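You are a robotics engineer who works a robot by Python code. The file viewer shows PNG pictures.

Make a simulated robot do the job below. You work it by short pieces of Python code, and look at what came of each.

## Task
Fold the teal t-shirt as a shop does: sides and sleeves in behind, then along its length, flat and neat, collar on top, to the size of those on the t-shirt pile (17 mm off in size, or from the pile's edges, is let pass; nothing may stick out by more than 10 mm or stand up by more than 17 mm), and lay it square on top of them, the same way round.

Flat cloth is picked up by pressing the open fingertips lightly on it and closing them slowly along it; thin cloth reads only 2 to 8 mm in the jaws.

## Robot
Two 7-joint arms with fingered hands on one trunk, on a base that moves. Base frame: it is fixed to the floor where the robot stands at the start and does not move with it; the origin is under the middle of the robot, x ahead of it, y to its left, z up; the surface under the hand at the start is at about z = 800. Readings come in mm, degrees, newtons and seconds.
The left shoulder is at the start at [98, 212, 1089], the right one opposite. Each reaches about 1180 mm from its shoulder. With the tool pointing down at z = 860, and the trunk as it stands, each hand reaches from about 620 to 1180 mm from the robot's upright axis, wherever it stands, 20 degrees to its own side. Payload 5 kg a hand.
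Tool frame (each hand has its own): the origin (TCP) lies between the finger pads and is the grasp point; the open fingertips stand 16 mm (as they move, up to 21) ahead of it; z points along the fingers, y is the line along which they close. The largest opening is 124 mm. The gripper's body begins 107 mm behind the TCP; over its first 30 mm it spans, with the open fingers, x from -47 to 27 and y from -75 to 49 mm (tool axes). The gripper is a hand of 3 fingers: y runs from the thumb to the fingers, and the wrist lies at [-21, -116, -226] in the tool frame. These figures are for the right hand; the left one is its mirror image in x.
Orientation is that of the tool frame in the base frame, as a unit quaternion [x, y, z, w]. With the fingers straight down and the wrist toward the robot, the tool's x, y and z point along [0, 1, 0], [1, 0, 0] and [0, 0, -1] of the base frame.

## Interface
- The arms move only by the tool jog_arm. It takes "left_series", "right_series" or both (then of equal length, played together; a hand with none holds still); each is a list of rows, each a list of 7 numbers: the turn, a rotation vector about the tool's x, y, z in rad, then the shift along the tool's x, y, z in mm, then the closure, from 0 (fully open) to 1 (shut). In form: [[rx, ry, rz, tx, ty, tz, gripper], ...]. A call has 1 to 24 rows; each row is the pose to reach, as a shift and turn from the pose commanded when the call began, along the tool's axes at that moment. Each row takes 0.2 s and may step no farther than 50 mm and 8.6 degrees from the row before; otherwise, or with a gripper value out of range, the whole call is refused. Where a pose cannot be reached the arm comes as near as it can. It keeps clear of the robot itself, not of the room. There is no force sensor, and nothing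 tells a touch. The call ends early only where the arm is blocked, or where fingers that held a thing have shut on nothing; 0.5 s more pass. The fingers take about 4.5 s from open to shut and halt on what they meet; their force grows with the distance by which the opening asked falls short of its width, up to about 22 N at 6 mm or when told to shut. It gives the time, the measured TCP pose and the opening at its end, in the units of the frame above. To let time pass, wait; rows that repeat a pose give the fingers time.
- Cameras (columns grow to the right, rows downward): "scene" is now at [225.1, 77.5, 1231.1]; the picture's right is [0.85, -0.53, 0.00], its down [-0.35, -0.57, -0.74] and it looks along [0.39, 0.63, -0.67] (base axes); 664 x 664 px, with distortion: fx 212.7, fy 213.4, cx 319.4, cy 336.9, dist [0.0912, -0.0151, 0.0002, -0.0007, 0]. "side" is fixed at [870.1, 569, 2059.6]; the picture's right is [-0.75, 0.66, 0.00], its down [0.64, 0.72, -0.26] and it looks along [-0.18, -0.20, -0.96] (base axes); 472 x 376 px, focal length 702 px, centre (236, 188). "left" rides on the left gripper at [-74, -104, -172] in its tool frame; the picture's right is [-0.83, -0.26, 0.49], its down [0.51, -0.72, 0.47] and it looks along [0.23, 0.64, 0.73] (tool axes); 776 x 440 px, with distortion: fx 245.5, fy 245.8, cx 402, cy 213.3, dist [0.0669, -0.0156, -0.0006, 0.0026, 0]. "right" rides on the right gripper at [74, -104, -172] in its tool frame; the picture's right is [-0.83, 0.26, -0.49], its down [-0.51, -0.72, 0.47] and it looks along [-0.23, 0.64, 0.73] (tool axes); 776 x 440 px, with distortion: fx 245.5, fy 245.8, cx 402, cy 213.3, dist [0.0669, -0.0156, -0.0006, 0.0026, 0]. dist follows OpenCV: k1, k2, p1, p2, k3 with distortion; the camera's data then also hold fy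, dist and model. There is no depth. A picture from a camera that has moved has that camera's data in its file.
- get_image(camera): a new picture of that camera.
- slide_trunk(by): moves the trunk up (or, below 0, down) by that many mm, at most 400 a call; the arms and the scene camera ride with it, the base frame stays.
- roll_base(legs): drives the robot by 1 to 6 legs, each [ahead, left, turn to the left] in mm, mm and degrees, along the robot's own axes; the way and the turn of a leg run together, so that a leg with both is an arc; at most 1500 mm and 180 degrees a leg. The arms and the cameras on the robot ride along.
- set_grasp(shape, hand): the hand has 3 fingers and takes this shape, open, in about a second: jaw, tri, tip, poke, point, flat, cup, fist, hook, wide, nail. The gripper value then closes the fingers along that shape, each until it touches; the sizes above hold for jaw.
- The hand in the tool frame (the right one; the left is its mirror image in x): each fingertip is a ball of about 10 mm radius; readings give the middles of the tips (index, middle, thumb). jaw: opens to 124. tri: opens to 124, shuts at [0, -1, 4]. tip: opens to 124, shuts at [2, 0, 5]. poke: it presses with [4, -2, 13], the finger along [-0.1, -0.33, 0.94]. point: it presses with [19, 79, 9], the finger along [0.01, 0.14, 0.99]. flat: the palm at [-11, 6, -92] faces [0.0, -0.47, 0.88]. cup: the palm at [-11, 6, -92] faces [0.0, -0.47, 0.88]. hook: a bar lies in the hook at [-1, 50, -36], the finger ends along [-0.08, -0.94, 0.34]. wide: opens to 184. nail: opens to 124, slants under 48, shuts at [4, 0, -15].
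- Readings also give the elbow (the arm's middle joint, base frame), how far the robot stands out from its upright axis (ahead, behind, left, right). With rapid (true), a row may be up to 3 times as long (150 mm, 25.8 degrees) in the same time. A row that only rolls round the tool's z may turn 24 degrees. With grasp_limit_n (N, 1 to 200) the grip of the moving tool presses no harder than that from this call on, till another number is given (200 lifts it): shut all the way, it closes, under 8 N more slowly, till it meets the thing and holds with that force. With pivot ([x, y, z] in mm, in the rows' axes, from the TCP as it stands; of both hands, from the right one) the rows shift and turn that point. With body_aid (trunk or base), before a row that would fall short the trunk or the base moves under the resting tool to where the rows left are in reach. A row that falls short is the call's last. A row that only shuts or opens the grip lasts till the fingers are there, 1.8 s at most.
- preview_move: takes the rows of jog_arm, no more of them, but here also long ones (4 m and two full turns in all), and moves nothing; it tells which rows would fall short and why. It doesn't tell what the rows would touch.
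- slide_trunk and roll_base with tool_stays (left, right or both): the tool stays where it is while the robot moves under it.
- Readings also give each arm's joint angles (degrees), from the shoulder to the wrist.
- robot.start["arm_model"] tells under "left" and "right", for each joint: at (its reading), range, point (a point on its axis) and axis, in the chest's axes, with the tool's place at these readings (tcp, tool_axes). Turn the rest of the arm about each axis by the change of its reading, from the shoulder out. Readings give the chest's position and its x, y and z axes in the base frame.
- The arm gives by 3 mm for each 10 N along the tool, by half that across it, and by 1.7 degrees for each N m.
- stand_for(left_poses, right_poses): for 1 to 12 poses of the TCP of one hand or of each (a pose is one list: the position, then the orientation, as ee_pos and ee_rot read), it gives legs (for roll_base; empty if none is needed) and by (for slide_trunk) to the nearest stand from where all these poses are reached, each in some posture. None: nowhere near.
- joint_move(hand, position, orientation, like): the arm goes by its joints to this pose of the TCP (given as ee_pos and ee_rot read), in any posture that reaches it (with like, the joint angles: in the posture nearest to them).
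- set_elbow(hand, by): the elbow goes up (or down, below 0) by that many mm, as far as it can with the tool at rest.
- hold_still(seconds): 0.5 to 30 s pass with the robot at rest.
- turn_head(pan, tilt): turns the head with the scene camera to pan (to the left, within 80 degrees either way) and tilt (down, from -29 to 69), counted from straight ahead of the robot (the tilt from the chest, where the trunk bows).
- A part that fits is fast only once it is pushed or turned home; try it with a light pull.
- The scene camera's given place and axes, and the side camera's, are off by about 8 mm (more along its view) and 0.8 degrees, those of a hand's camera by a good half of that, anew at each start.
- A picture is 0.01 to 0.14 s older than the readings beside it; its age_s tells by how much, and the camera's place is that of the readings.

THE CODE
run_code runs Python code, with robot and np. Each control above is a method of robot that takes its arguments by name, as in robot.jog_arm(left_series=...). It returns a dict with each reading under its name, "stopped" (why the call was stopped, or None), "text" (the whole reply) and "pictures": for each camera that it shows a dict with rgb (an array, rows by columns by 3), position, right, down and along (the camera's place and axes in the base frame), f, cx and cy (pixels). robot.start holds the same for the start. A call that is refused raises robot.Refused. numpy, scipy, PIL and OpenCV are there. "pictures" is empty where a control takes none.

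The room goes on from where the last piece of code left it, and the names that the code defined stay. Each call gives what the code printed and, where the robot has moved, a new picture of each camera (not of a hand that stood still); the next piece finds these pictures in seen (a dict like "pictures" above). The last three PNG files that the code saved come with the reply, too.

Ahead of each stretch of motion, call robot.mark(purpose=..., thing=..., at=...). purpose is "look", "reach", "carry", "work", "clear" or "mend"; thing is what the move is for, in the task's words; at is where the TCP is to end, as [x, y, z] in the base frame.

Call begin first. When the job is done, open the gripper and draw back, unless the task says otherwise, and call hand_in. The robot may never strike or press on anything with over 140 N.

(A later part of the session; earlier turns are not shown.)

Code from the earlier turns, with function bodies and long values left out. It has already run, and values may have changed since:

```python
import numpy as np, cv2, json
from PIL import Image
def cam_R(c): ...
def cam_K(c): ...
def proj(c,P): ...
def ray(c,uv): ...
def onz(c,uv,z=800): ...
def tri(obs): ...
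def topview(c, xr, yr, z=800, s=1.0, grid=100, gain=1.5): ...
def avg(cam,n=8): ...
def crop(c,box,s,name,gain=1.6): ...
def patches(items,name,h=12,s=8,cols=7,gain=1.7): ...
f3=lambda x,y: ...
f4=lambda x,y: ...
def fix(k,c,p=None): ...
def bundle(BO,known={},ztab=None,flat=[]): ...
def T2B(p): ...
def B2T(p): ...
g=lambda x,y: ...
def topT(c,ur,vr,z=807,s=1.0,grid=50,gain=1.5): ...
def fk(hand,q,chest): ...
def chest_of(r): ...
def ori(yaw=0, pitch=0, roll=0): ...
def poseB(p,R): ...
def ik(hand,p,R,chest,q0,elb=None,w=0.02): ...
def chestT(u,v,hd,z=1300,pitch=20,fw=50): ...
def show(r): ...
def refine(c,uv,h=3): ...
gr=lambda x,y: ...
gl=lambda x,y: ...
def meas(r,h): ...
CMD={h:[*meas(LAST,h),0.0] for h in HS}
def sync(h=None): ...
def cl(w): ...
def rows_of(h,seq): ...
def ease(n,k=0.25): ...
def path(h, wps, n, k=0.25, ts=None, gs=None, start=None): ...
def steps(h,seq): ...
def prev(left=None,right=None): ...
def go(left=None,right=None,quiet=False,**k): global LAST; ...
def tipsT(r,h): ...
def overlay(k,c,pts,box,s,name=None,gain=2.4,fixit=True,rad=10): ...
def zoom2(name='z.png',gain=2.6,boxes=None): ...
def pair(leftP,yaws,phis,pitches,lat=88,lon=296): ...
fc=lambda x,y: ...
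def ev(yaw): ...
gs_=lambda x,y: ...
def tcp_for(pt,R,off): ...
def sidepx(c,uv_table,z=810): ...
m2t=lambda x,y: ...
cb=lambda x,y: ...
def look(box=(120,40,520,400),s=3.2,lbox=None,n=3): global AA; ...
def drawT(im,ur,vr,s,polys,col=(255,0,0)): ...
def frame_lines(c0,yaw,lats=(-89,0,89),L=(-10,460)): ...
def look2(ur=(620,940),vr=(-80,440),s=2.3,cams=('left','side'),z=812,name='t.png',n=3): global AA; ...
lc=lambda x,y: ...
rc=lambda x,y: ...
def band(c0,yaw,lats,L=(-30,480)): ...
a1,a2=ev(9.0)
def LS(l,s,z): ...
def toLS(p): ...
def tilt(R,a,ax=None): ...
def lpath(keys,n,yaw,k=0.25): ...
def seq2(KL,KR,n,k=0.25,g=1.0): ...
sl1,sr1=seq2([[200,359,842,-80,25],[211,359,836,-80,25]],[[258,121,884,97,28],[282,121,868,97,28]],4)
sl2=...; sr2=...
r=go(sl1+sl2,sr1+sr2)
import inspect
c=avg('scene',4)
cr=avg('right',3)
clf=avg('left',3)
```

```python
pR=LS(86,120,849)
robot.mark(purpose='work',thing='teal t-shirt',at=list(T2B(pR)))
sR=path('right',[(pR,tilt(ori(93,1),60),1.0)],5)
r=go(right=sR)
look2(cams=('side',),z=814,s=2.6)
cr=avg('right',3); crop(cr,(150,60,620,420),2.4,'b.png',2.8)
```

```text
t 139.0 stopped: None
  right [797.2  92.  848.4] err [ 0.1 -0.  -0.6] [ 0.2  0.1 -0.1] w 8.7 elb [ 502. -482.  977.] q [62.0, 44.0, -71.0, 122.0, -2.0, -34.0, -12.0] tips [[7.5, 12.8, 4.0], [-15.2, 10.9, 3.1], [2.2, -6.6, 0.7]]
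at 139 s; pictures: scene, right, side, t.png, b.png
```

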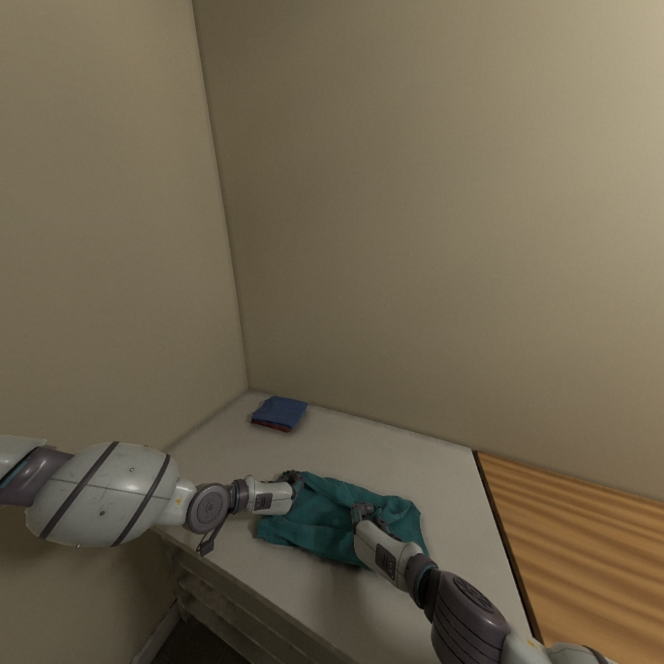

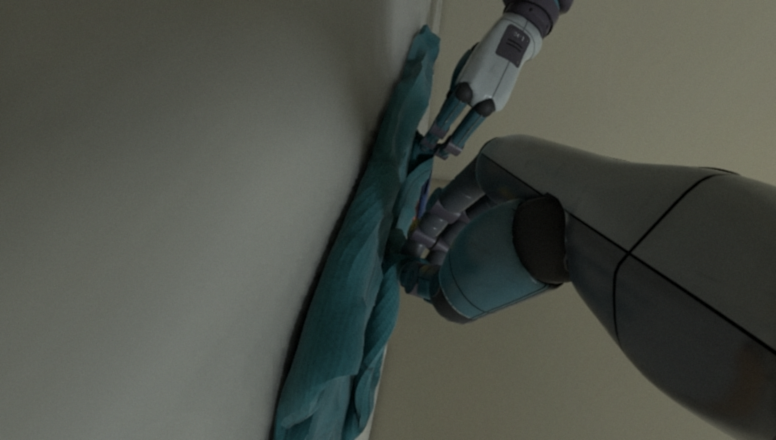

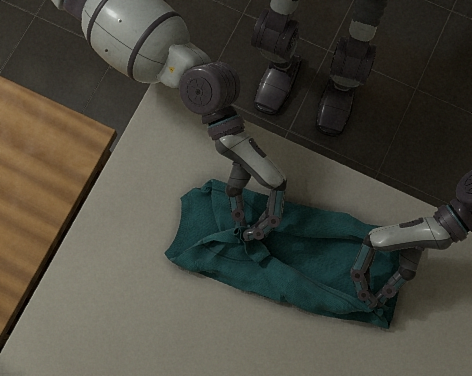

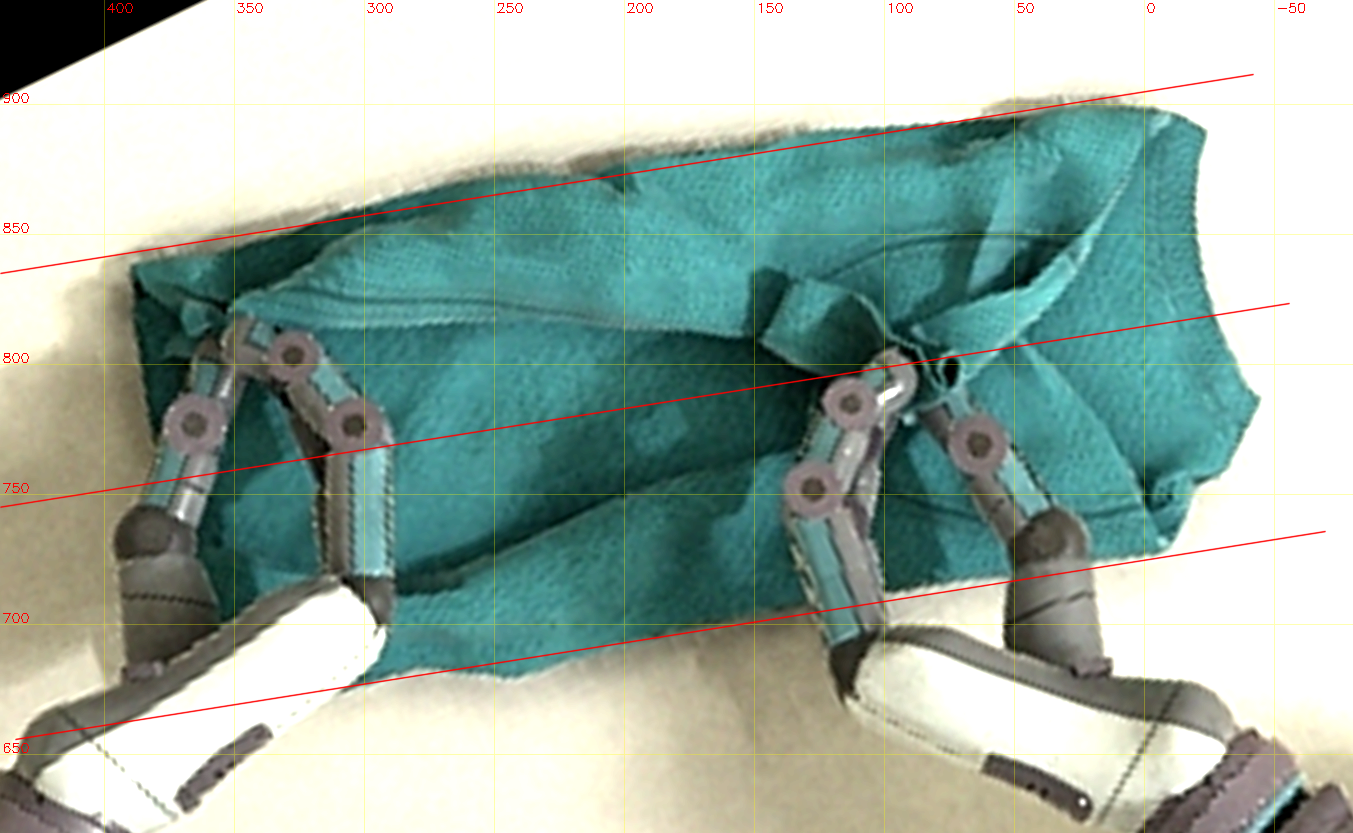

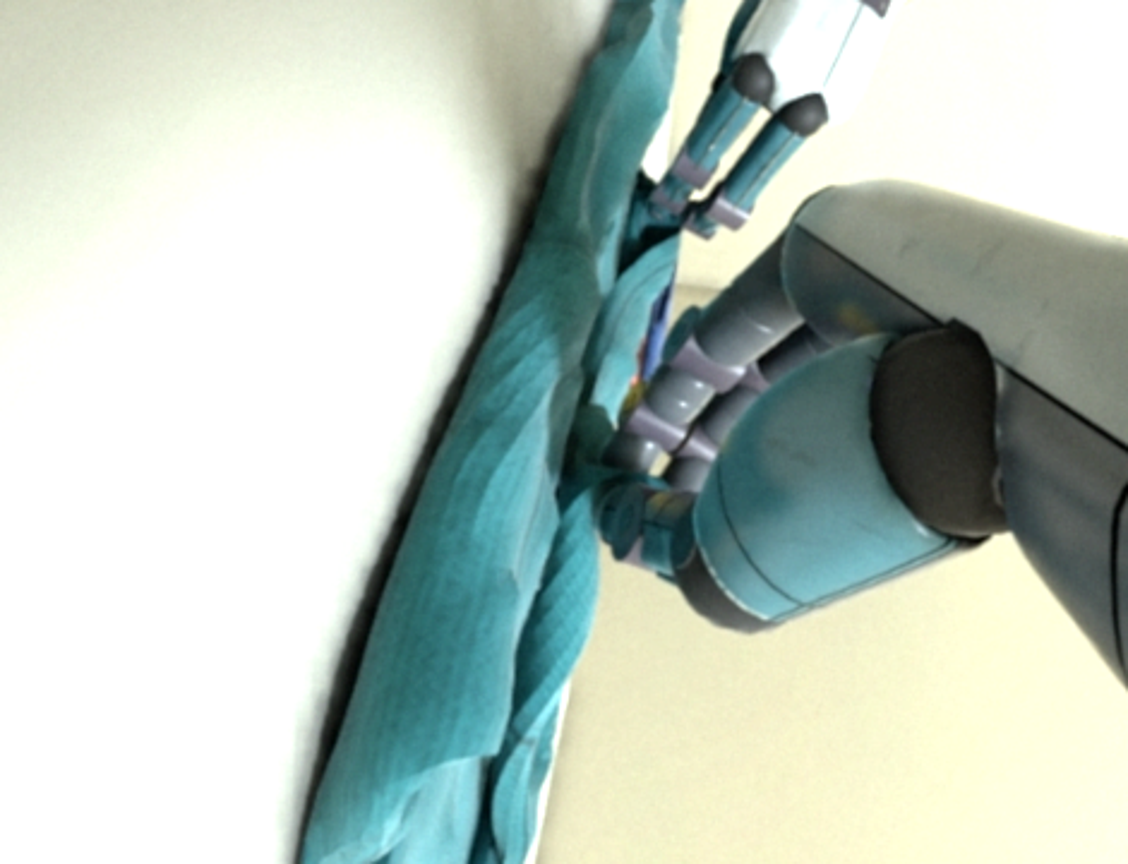

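```python
pl,Rl,_=CMD['left']; pr,Rr,_=CMD['right']
g=cl(44)
robot.mark(purpose='clear',thing='teal t-shirt',at=list(T2B(LS(20,395,935))))
WL=[(pl-3*a1,Rl,g),(LS(98,372,866),tilt(ori(-81,1),56),g),(LS(20,410,935),tilt(ori(-81,1),35),g)]
WR=[(pr-3*a1,Rr,g),(LS(50,120,874),tilt(ori(93,1),56),g),(LS(-35,150,940),tilt(ori(95,1),35),g)]
def opening(h,n,g1,d=0*a1):
    p,R,g0=CMD[h]
    return [(p+d*(i+1)/n,R,g0+(g1-g0)*(i+1)/n) for i in range(n)]
oL=opening('left',8,g,-3*a1); oR=opening('right',8,g,-3*a1)
sL=oL+path('left',WL[1:],9,start=oL[-1]); sR=oR+path('right',WR[1:],9,start=oR[-1])
print(steps('left',sL),steps('right',sR))
print(robot.preview_move(left_series=rows_of('left',sL),right_series=rows_of('right',sR))['text'])
r=go(sL,sR)
look2(cams=('side',),z=814,s=2.6)
cr=avg('right',3); crop(cr,(100,0,560,440),2.4,'b.png',2.8)
clf=avg('left',3); crop(clf,(250,0,710,440),2.4,'c.png',2.8)
```

```text
(np.float64(21.0), np.float64(4.0)) (np.float64(20.9), np.float64(3.9))
every row is in reach
left fingertips at the last pose, as now bent (base frame): [[494.0, 592.0, 926.0], [507.0, 607.0, 941.0], [488.0, 611.0, 932.0]]
right fingertips at the last pose, as now bent (base frame): [[571.0, 364.0, 932.0], [588.0, 371.0, 946.0], [584.0, 348.0, 937.0]]
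t 144.6 stopped: None
  left [686.8 368.2 934.3] err [ 0.2  0.1 -0.7] [ 0.2  0.  -0. ] w 43.5 elb [ 287.  672. 1414.] q [-4.0, 113.0, -5.0, 131.0, -36.0, 2.0, 70.0] tips [[-7.7, 32.0, 5.0], [14.8, 32.5, 5.0], [0.0, -33.2, 3.7]]
  right [672.9 103.1 939.4] err [-0.1  0.4 -0.6] [ 0.1  0.  -0.1] w 42.3 elb [ 574. -470. 1046.] q [77.0, 43.0, -73.0, 138.0, 34.0, -60.0, -9.0] tips [[8.7, 30.9, 4.7], [-15.6, 31.8, 5.2], [-0.8, -31.5, 3.5]]
at 145 s; pictures: scene, right, left, side, t.png, b.png, c.png
```

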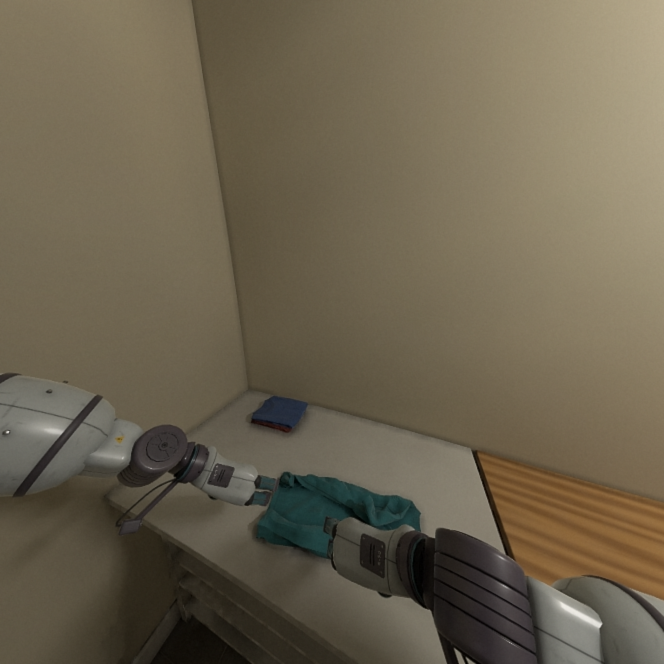

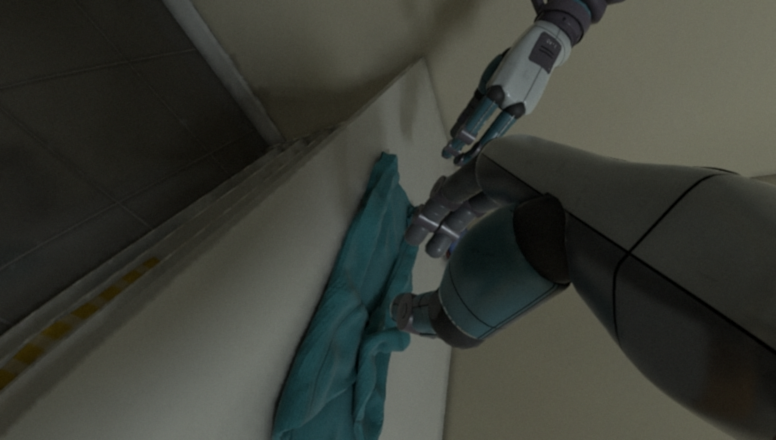

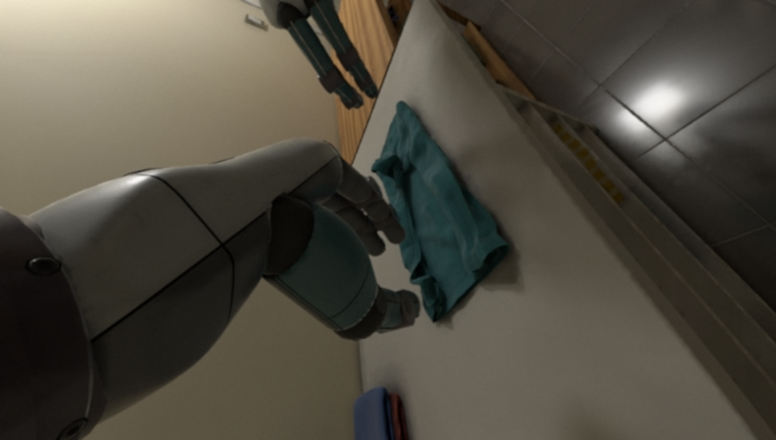

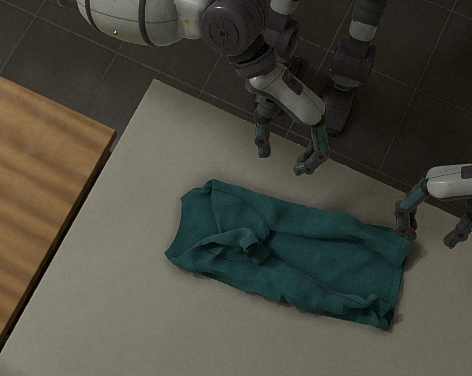

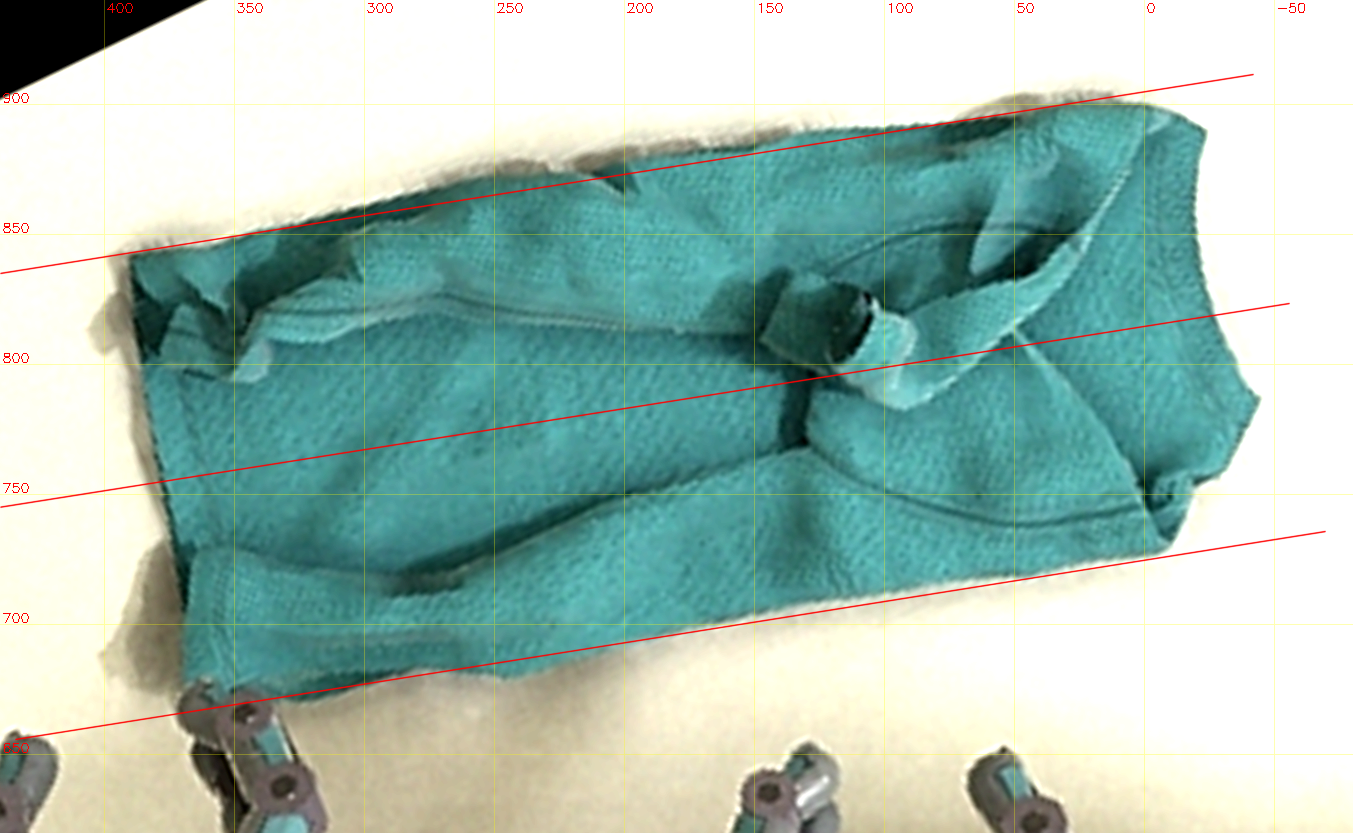

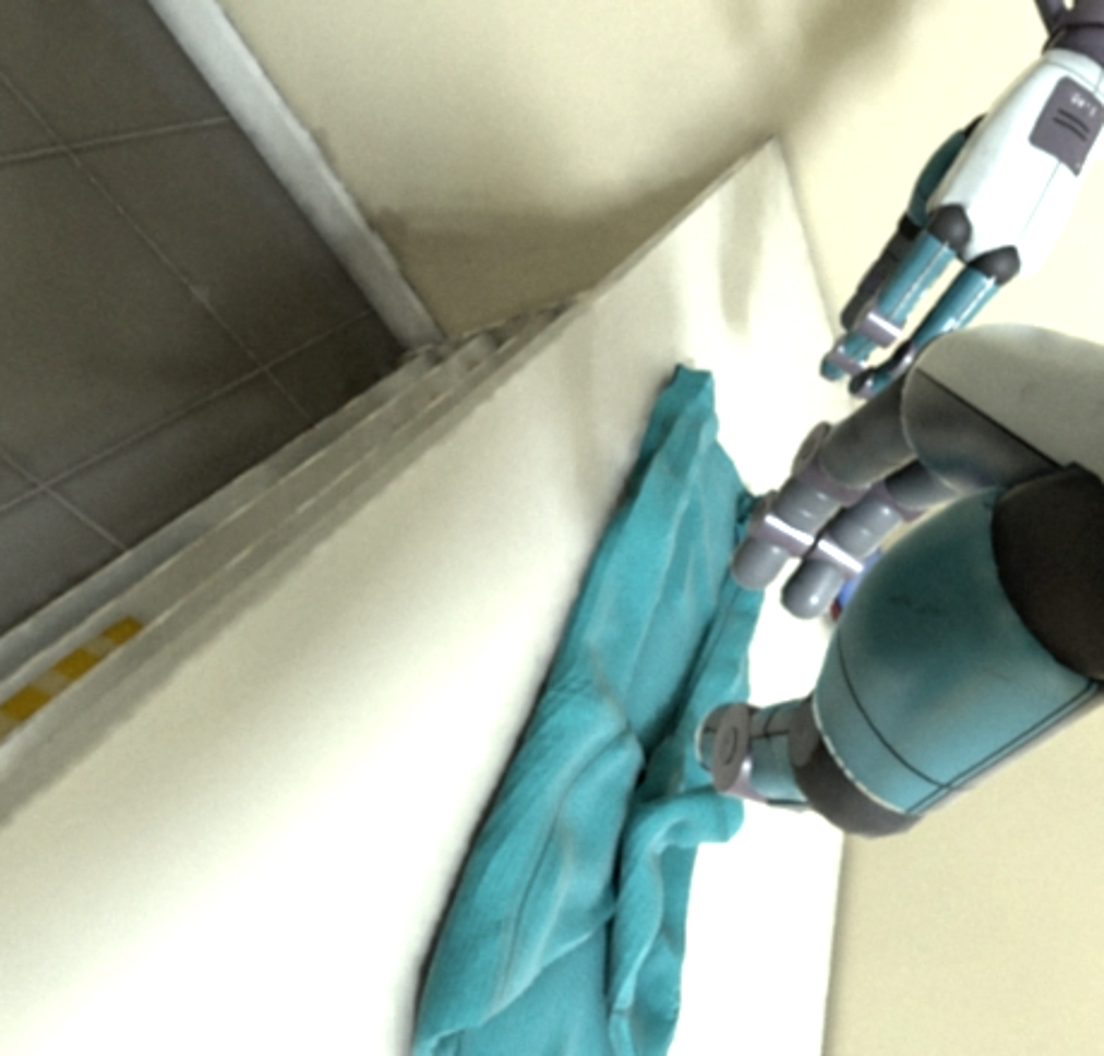

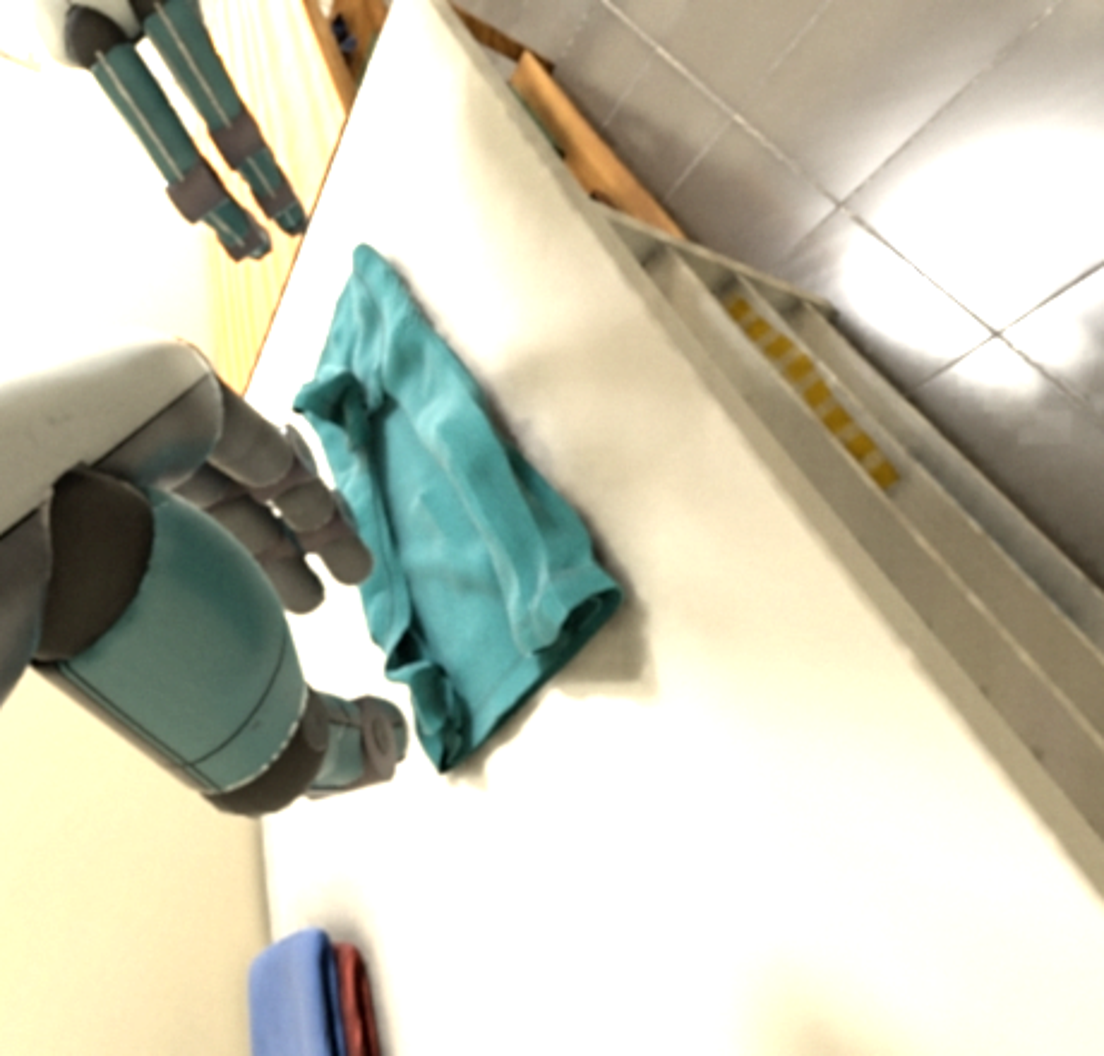

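```python
AA={k:avg(k,6) for k in ['left','right','side','scene']}
def cz(c,box,s,gain):
    im=np.clip(c['rgb'].astype(float)*gain,0,255).astype(np.uint8)
    return np.array(Image.fromarray(im).crop(box).resize((int((box[2]-box[0])*s),int((box[3]-box[1])*s)),Image.LANCZOS))
Image.fromarray(np.hstack([cz(AA['side'],(170,190,290,310),6.5,3.2),cz(AA['side'],(310,220,430,340),6.5,3.2)])).save('a.png')
Image.fromarray(np.hstack([cz(AA['right'],(320,290,440,430),6.5,3.2),cz(AA['left'],(355,120,445,225),6.5*140/105,3.2)[:910]])).save('b.png')
Image.fromarray(np.hstack([cz(AA['scene'],(330,470,430,550),8,2.4),cz(AA['left'],(390,230,510,330),6.4,3.2)])).save('c.png')
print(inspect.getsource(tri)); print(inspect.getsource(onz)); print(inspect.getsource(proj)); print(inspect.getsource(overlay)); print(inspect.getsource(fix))
```

```text
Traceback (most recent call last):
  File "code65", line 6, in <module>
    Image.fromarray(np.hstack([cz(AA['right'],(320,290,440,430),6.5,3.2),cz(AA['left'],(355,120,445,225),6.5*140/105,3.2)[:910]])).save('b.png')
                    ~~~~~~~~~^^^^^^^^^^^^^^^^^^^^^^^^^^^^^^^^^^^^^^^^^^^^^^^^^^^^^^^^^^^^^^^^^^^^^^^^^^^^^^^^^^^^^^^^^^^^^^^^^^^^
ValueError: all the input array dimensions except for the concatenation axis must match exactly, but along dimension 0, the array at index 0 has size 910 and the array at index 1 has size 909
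at 145 s; pictures: a.png
```

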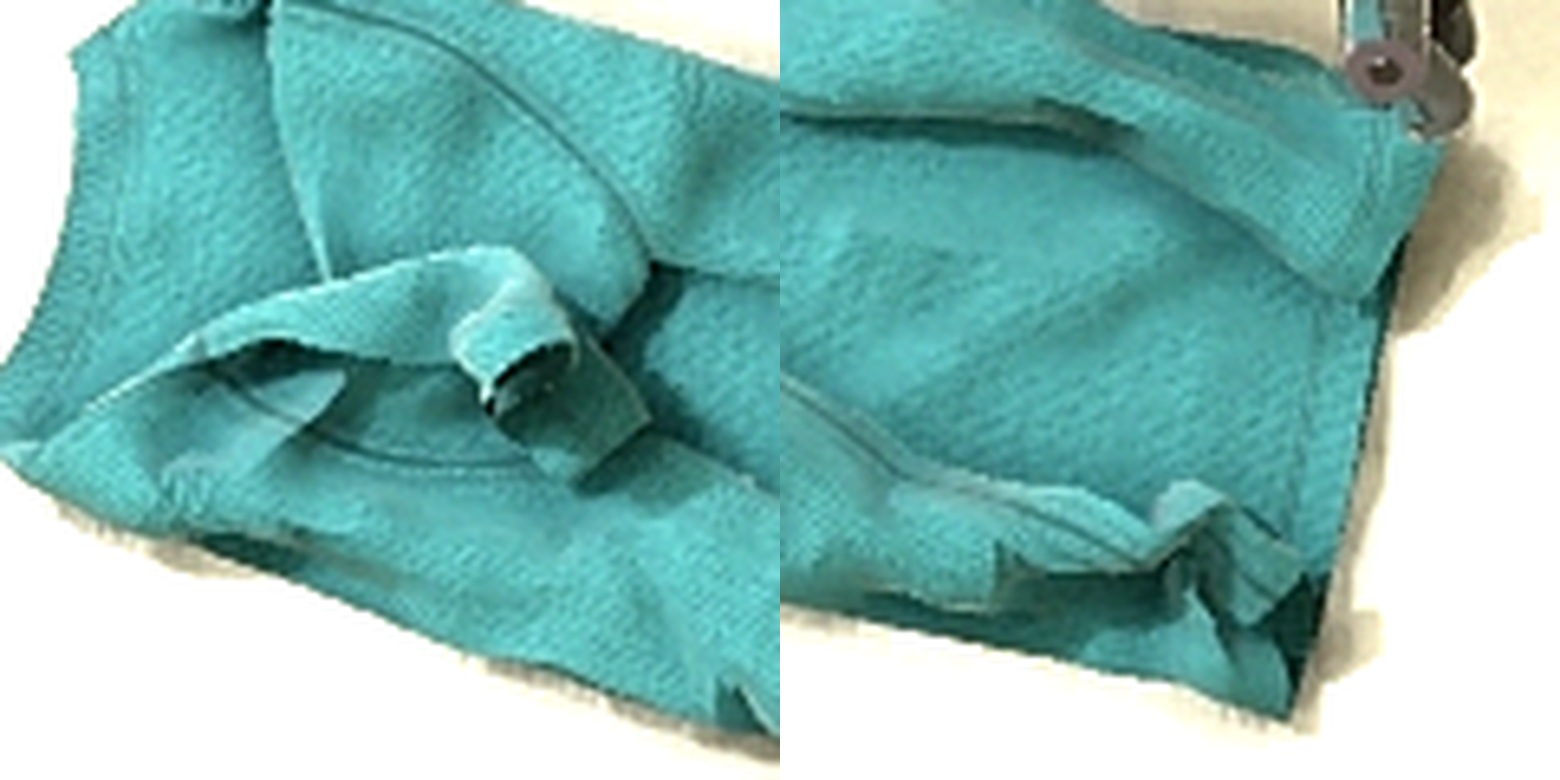

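```python
def hs(ims):
    H=max(i.shape[0] for i in ims)
    return np.hstack([np.pad(i,((0,H-i.shape[0]),(0,0),(0,0))) for i in ims])
Image.fromarray(hs([cz(AA['right'],(320,290,440,430),6.5,3.2),cz(AA['left'],(355,120,445,225),8.5,3.2)])).save('b.png')
Image.fromarray(hs([cz(AA['scene'],(330,470,430,550),8,2.4),cz(AA['left'],(390,230,510,330),6.4,3.2)])).save('c.png')
```

```text
at 145 s; pictures: b.png, c.png
```

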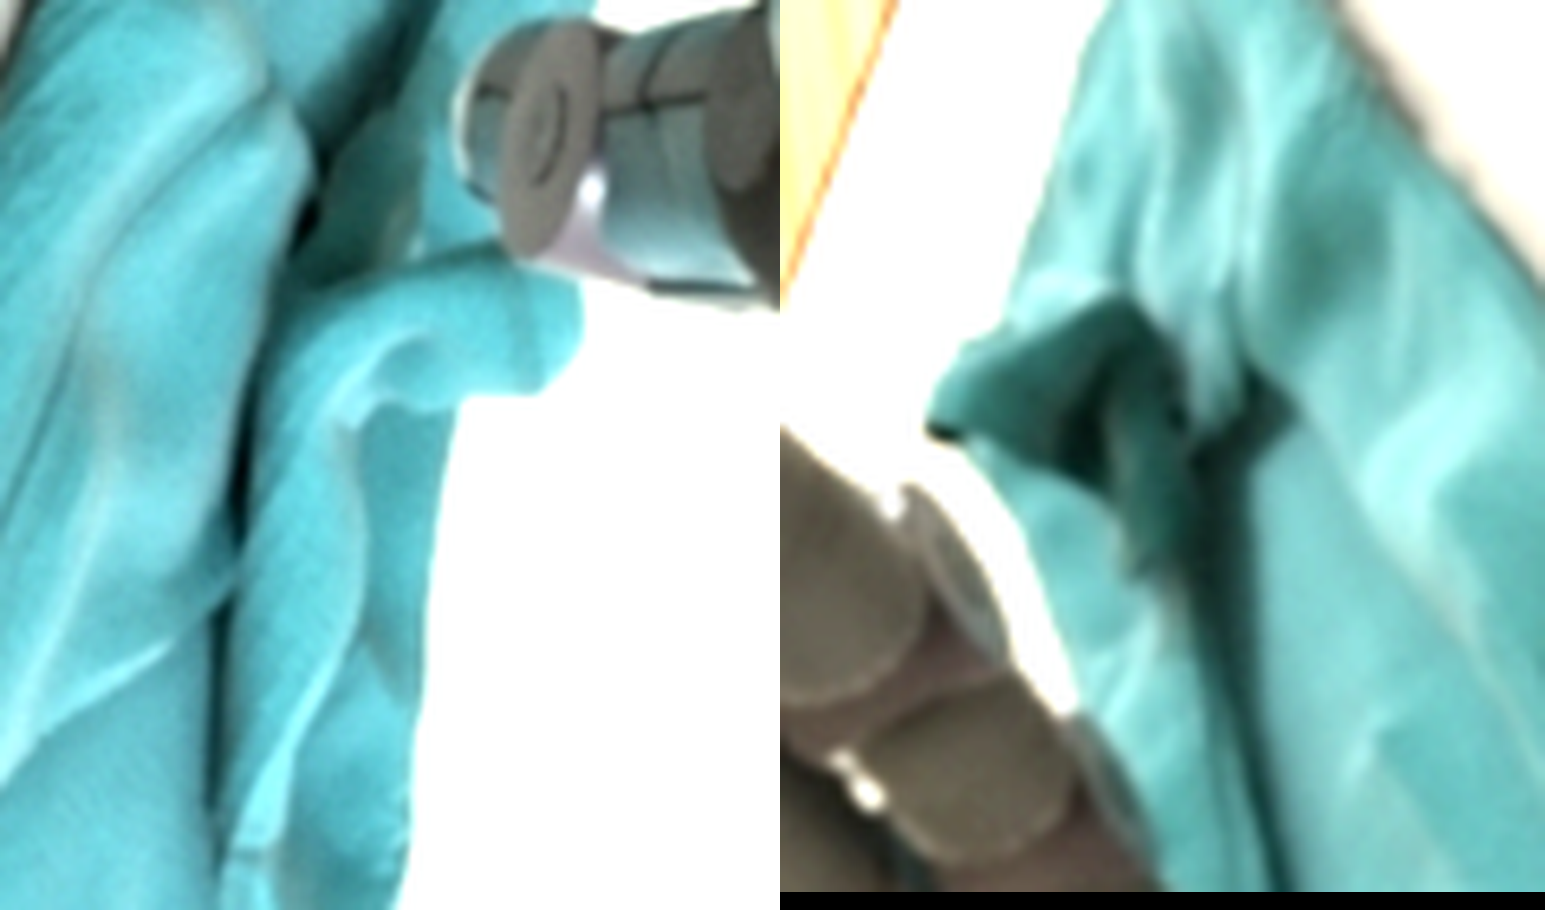

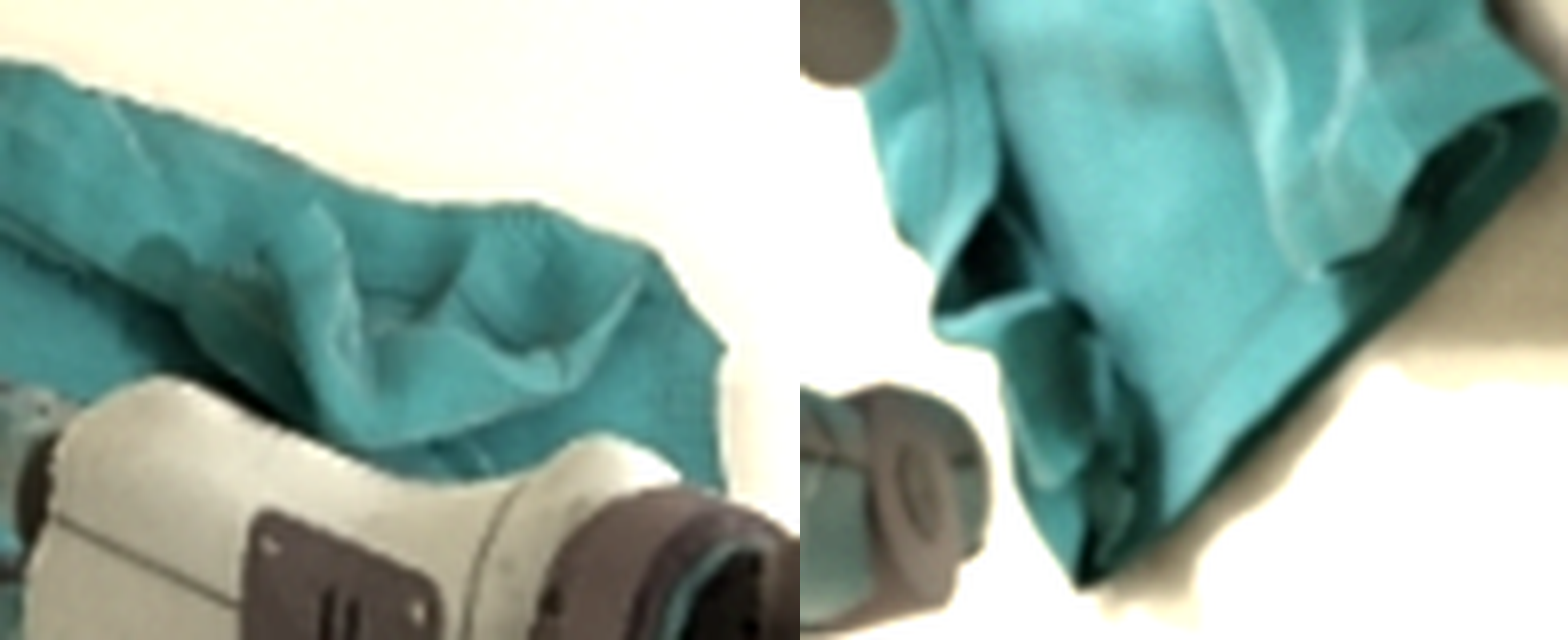

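```python
FX={k:fix(k,AA[k]) for k in AA}
def T3(**o):
    p,e=tri([(FX[k],np.array(v)-0.5) for k,v in o.items()]); p=B2T(p); print(p.round(1),toLS(p),e); return p
T3(side=(247,250),right=(409.2,339.2),left=(372.6,169),scene=(369.8,495.4))
T3(side=(245.5,228),scene=(375,525))
# hem gather top
T3(side=(310+(1215-780)/6.5,220+505/6.5),left=(390+(938-800)/6.4,230+320/6.4))
# far hem corner
T3(side=(310+(1288-780)/6.5,220+720/6.5),left=(390+(1085-800)/6.4,230+585/6.4))
# near flap corner
T3(side=(310+(1352-780)/6.5,220+298/6.5),left=(390+(1315-800)/6.4,230+275/6.4))
```

```text
[825.4 109.6 875.9] (np.float64(116.6), np.float64(133.0)) [4.9, 4.8, 4.8, 2.1]
[789.4  87.9 837.2] (np.float64(77.7), np.float64(117.2)) [0.9, 0.9]
[803.3 342.1 855.5] (np.float64(131.2), np.float64(366.1)) [3.0, 3.0]
[840.1 389.4 809. ] (np.float64(174.9), np.float64(407.1)) [1.7, 1.7]
[728.5 361.1 816.5] (np.float64(60.3), np.float64(396.5)) [0.8, 0.8]
at 145 s; pictures: none, as the robot has not moved
```

```python
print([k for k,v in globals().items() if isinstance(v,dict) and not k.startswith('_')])
S0=robot.start['pictures']
print(S0.keys())
im0=topT(fix('side',S0['side']),(560,1160),(-200,520),807,1.8,50,2.6)
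Image.fromarray(im0).save('a.png')
im1=topT(fix('side',AA['side']),(560,1160),(-200,520),809,1.8,50,2.6)
Image.fromarray(im1).save('b.png')
```

```text
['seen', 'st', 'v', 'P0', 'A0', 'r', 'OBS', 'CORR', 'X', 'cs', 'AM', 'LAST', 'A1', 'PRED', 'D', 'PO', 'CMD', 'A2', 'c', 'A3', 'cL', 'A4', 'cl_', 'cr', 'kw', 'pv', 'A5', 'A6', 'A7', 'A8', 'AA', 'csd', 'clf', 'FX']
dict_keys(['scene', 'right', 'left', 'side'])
at 145 s; pictures: a.png, b.png
```

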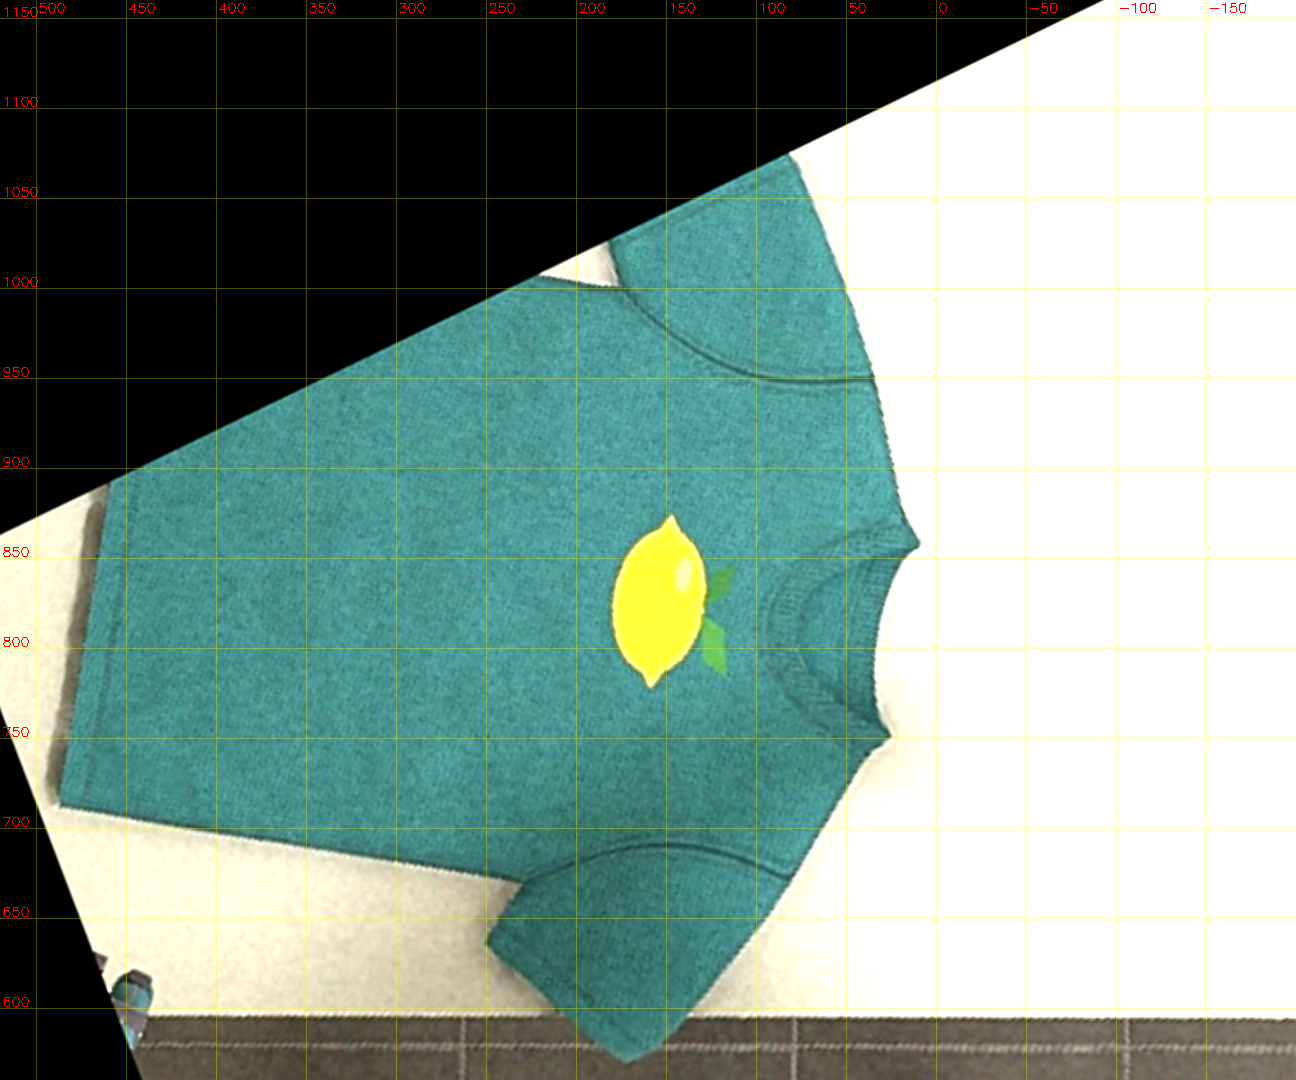

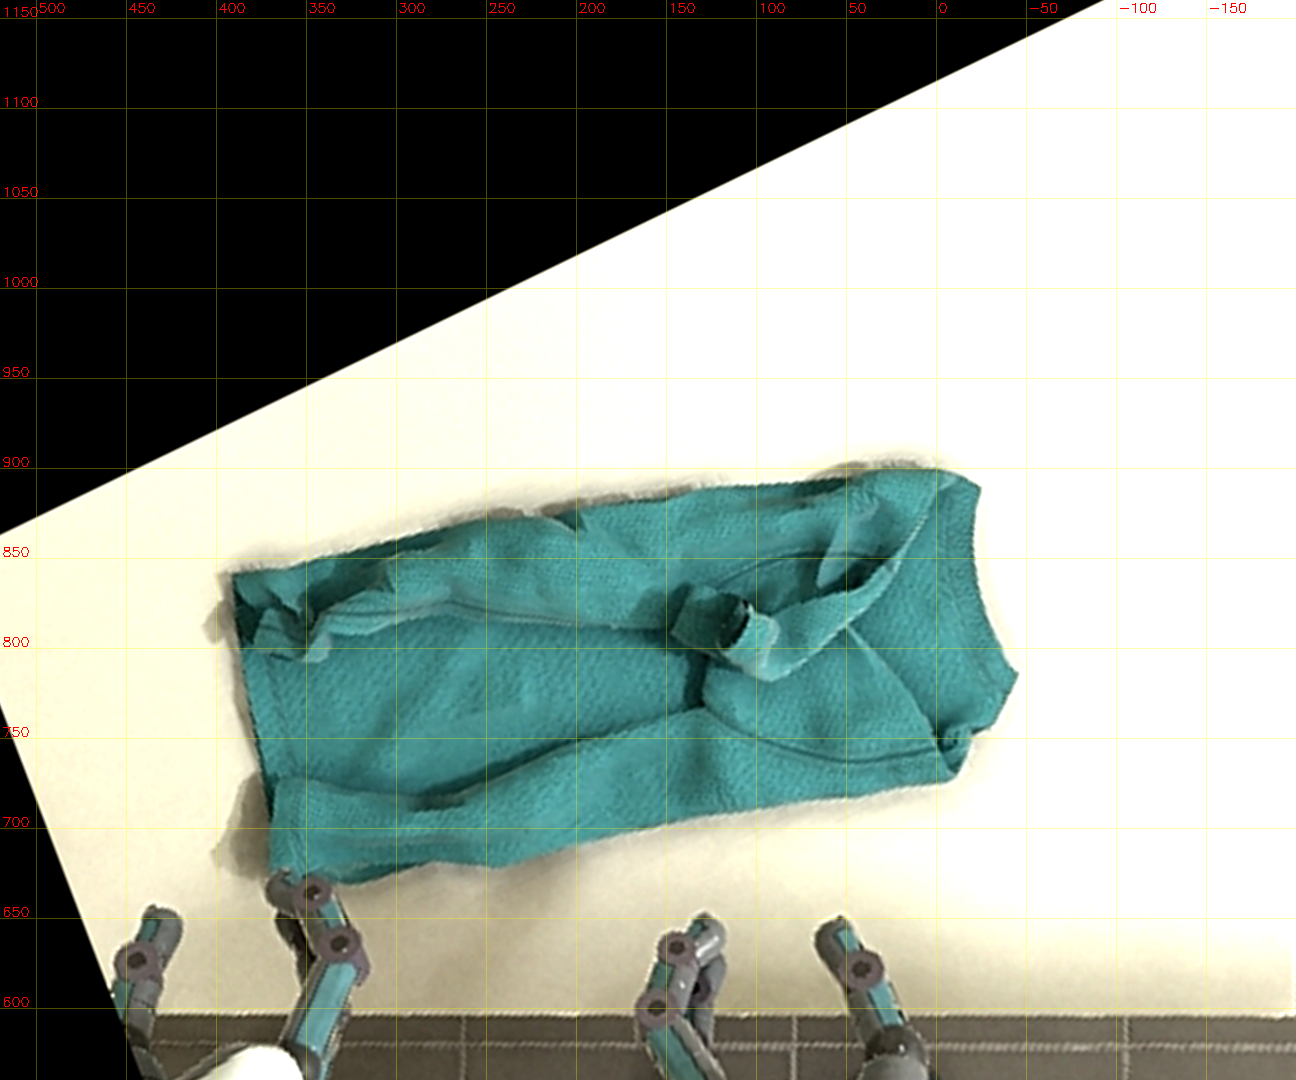

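```python
g=cl(9)
RL=tilt(ori(-81,1),28); RR=tilt(ori(97,1),28)
robot.mark(purpose='reach',thing='teal t-shirt',at=list(T2B(LS(165,118,872))))
sR=path('right',[(LS(70,128,935),RR,cl(24)),(LS(150,118,918),RR,g),(LS(172,116,885),RR,g),(LS(160,117,862),RR,g)],11)
sL=path('left',[(LS(110,375,925),RL,cl(24)),(LS(170,350,898),RL,g),(LS(184,343,872),RL,g),(LS(172,347,850),RL,g)],11)
tR=path('right',[(LS(120,122,850),RR,g),(LS(85,128,844),RR,g),(LS(45,136,842),RR,g),(LS(22,142,848),RR,g),(LS(-15,160,905),RR,g)],12,start=sR[-1])
tL=path('left',[(LS(150,357,838),RL,g),(LS(128,369,832),RL,g),(LS(103,384,830),RL,g),(LS(92,394,838),RL,g),(LS(80,425,900),RL,g)],12,start=sL[-1])
print(steps('left',sL+tL),steps('right',sR+tR))
pv=robot.preview_move(left_series=rows_of('left',sL+tL),right_series=rows_of('right',sR+tR)); print(pv['text'])
```

```text
(np.float64(25.8), np.float64(1.8)) (np.float64(30.2), np.float64(1.9))
every row is in reach
left fingertips at the last pose, as now bent (base frame): [[547.0, 619.0, 891.0], [565.0, 630.0, 903.0], [519.0, 678.0, 896.0]]
right fingertips at the last pose, as now bent (base frame): [[572.0, 398.0, 897.0], [590.0, 409.0, 908.0], [611.0, 347.0, 900.0]]
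at 145 s; pictures: scene, side
```

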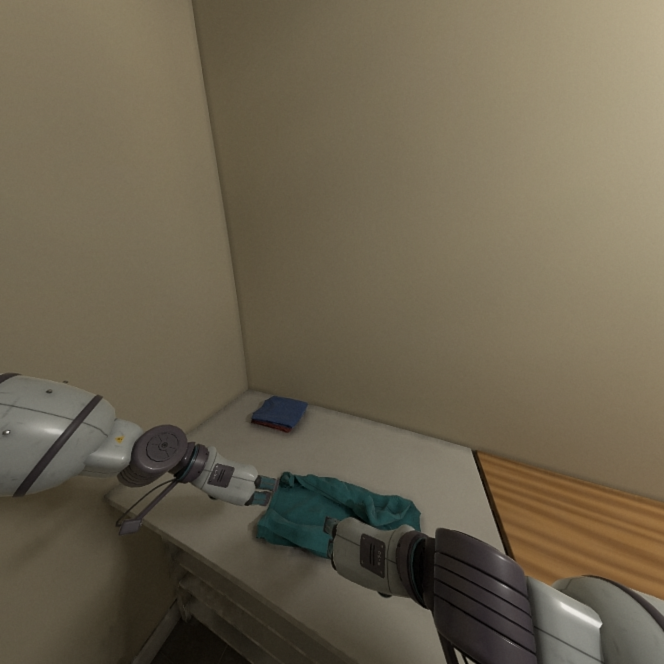

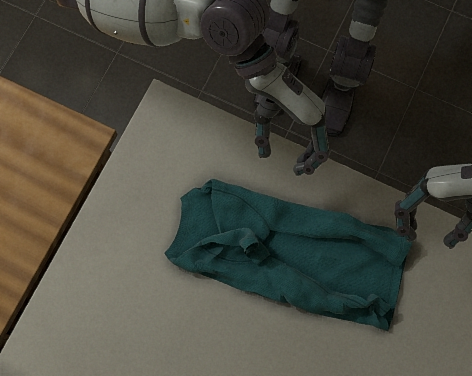

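```python
robot.mark(purpose='work',thing='teal t-shirt',at=list(T2B(tR[-1][0])))
r=go(sL+tL,sR+tR)
look2(cams=('side',),z=814,s=2.6)
AA={k:avg(k,3) for k in ['left','right','side']}
Image.fromarray(hs([cz(AA['right'],(250,130,480,440),3.2,3.0),cz(AA['left'],(340,80,560,390),3.2,3.0)])).save('b.png')
```

```text
t 149.6 stopped: None
  left [743.6 392.1 899.2] err [ 0.1 -0.2 -0.8] [-0.1  0.  -0.1] w 9.6 elb [ 337.  670. 1379.] q [-22.0, 114.0, 14.0, 118.0, -34.0, 12.0, 72.0] tips [[-8.6, 13.7, 5.6], [16.3, 15.5, 4.8], [0.4, -14.5, 3.2]]
  right [690.6 115.9 903.9] err [-0.5  0.2 -1.1] [-0.1  0.1  0.2] w 8.1 elb [ 584. -453. 1042.] q [78.0, 40.0, -74.0, 131.0, 44.0, -58.0, -14.0] tips [[8.8, 13.2, 4.9], [-15.7, 14.7, 5.0], [-0.5, -15.2, 3.0]]
at 150 s; pictures: scene, right, left, side, t.png, b.png
```

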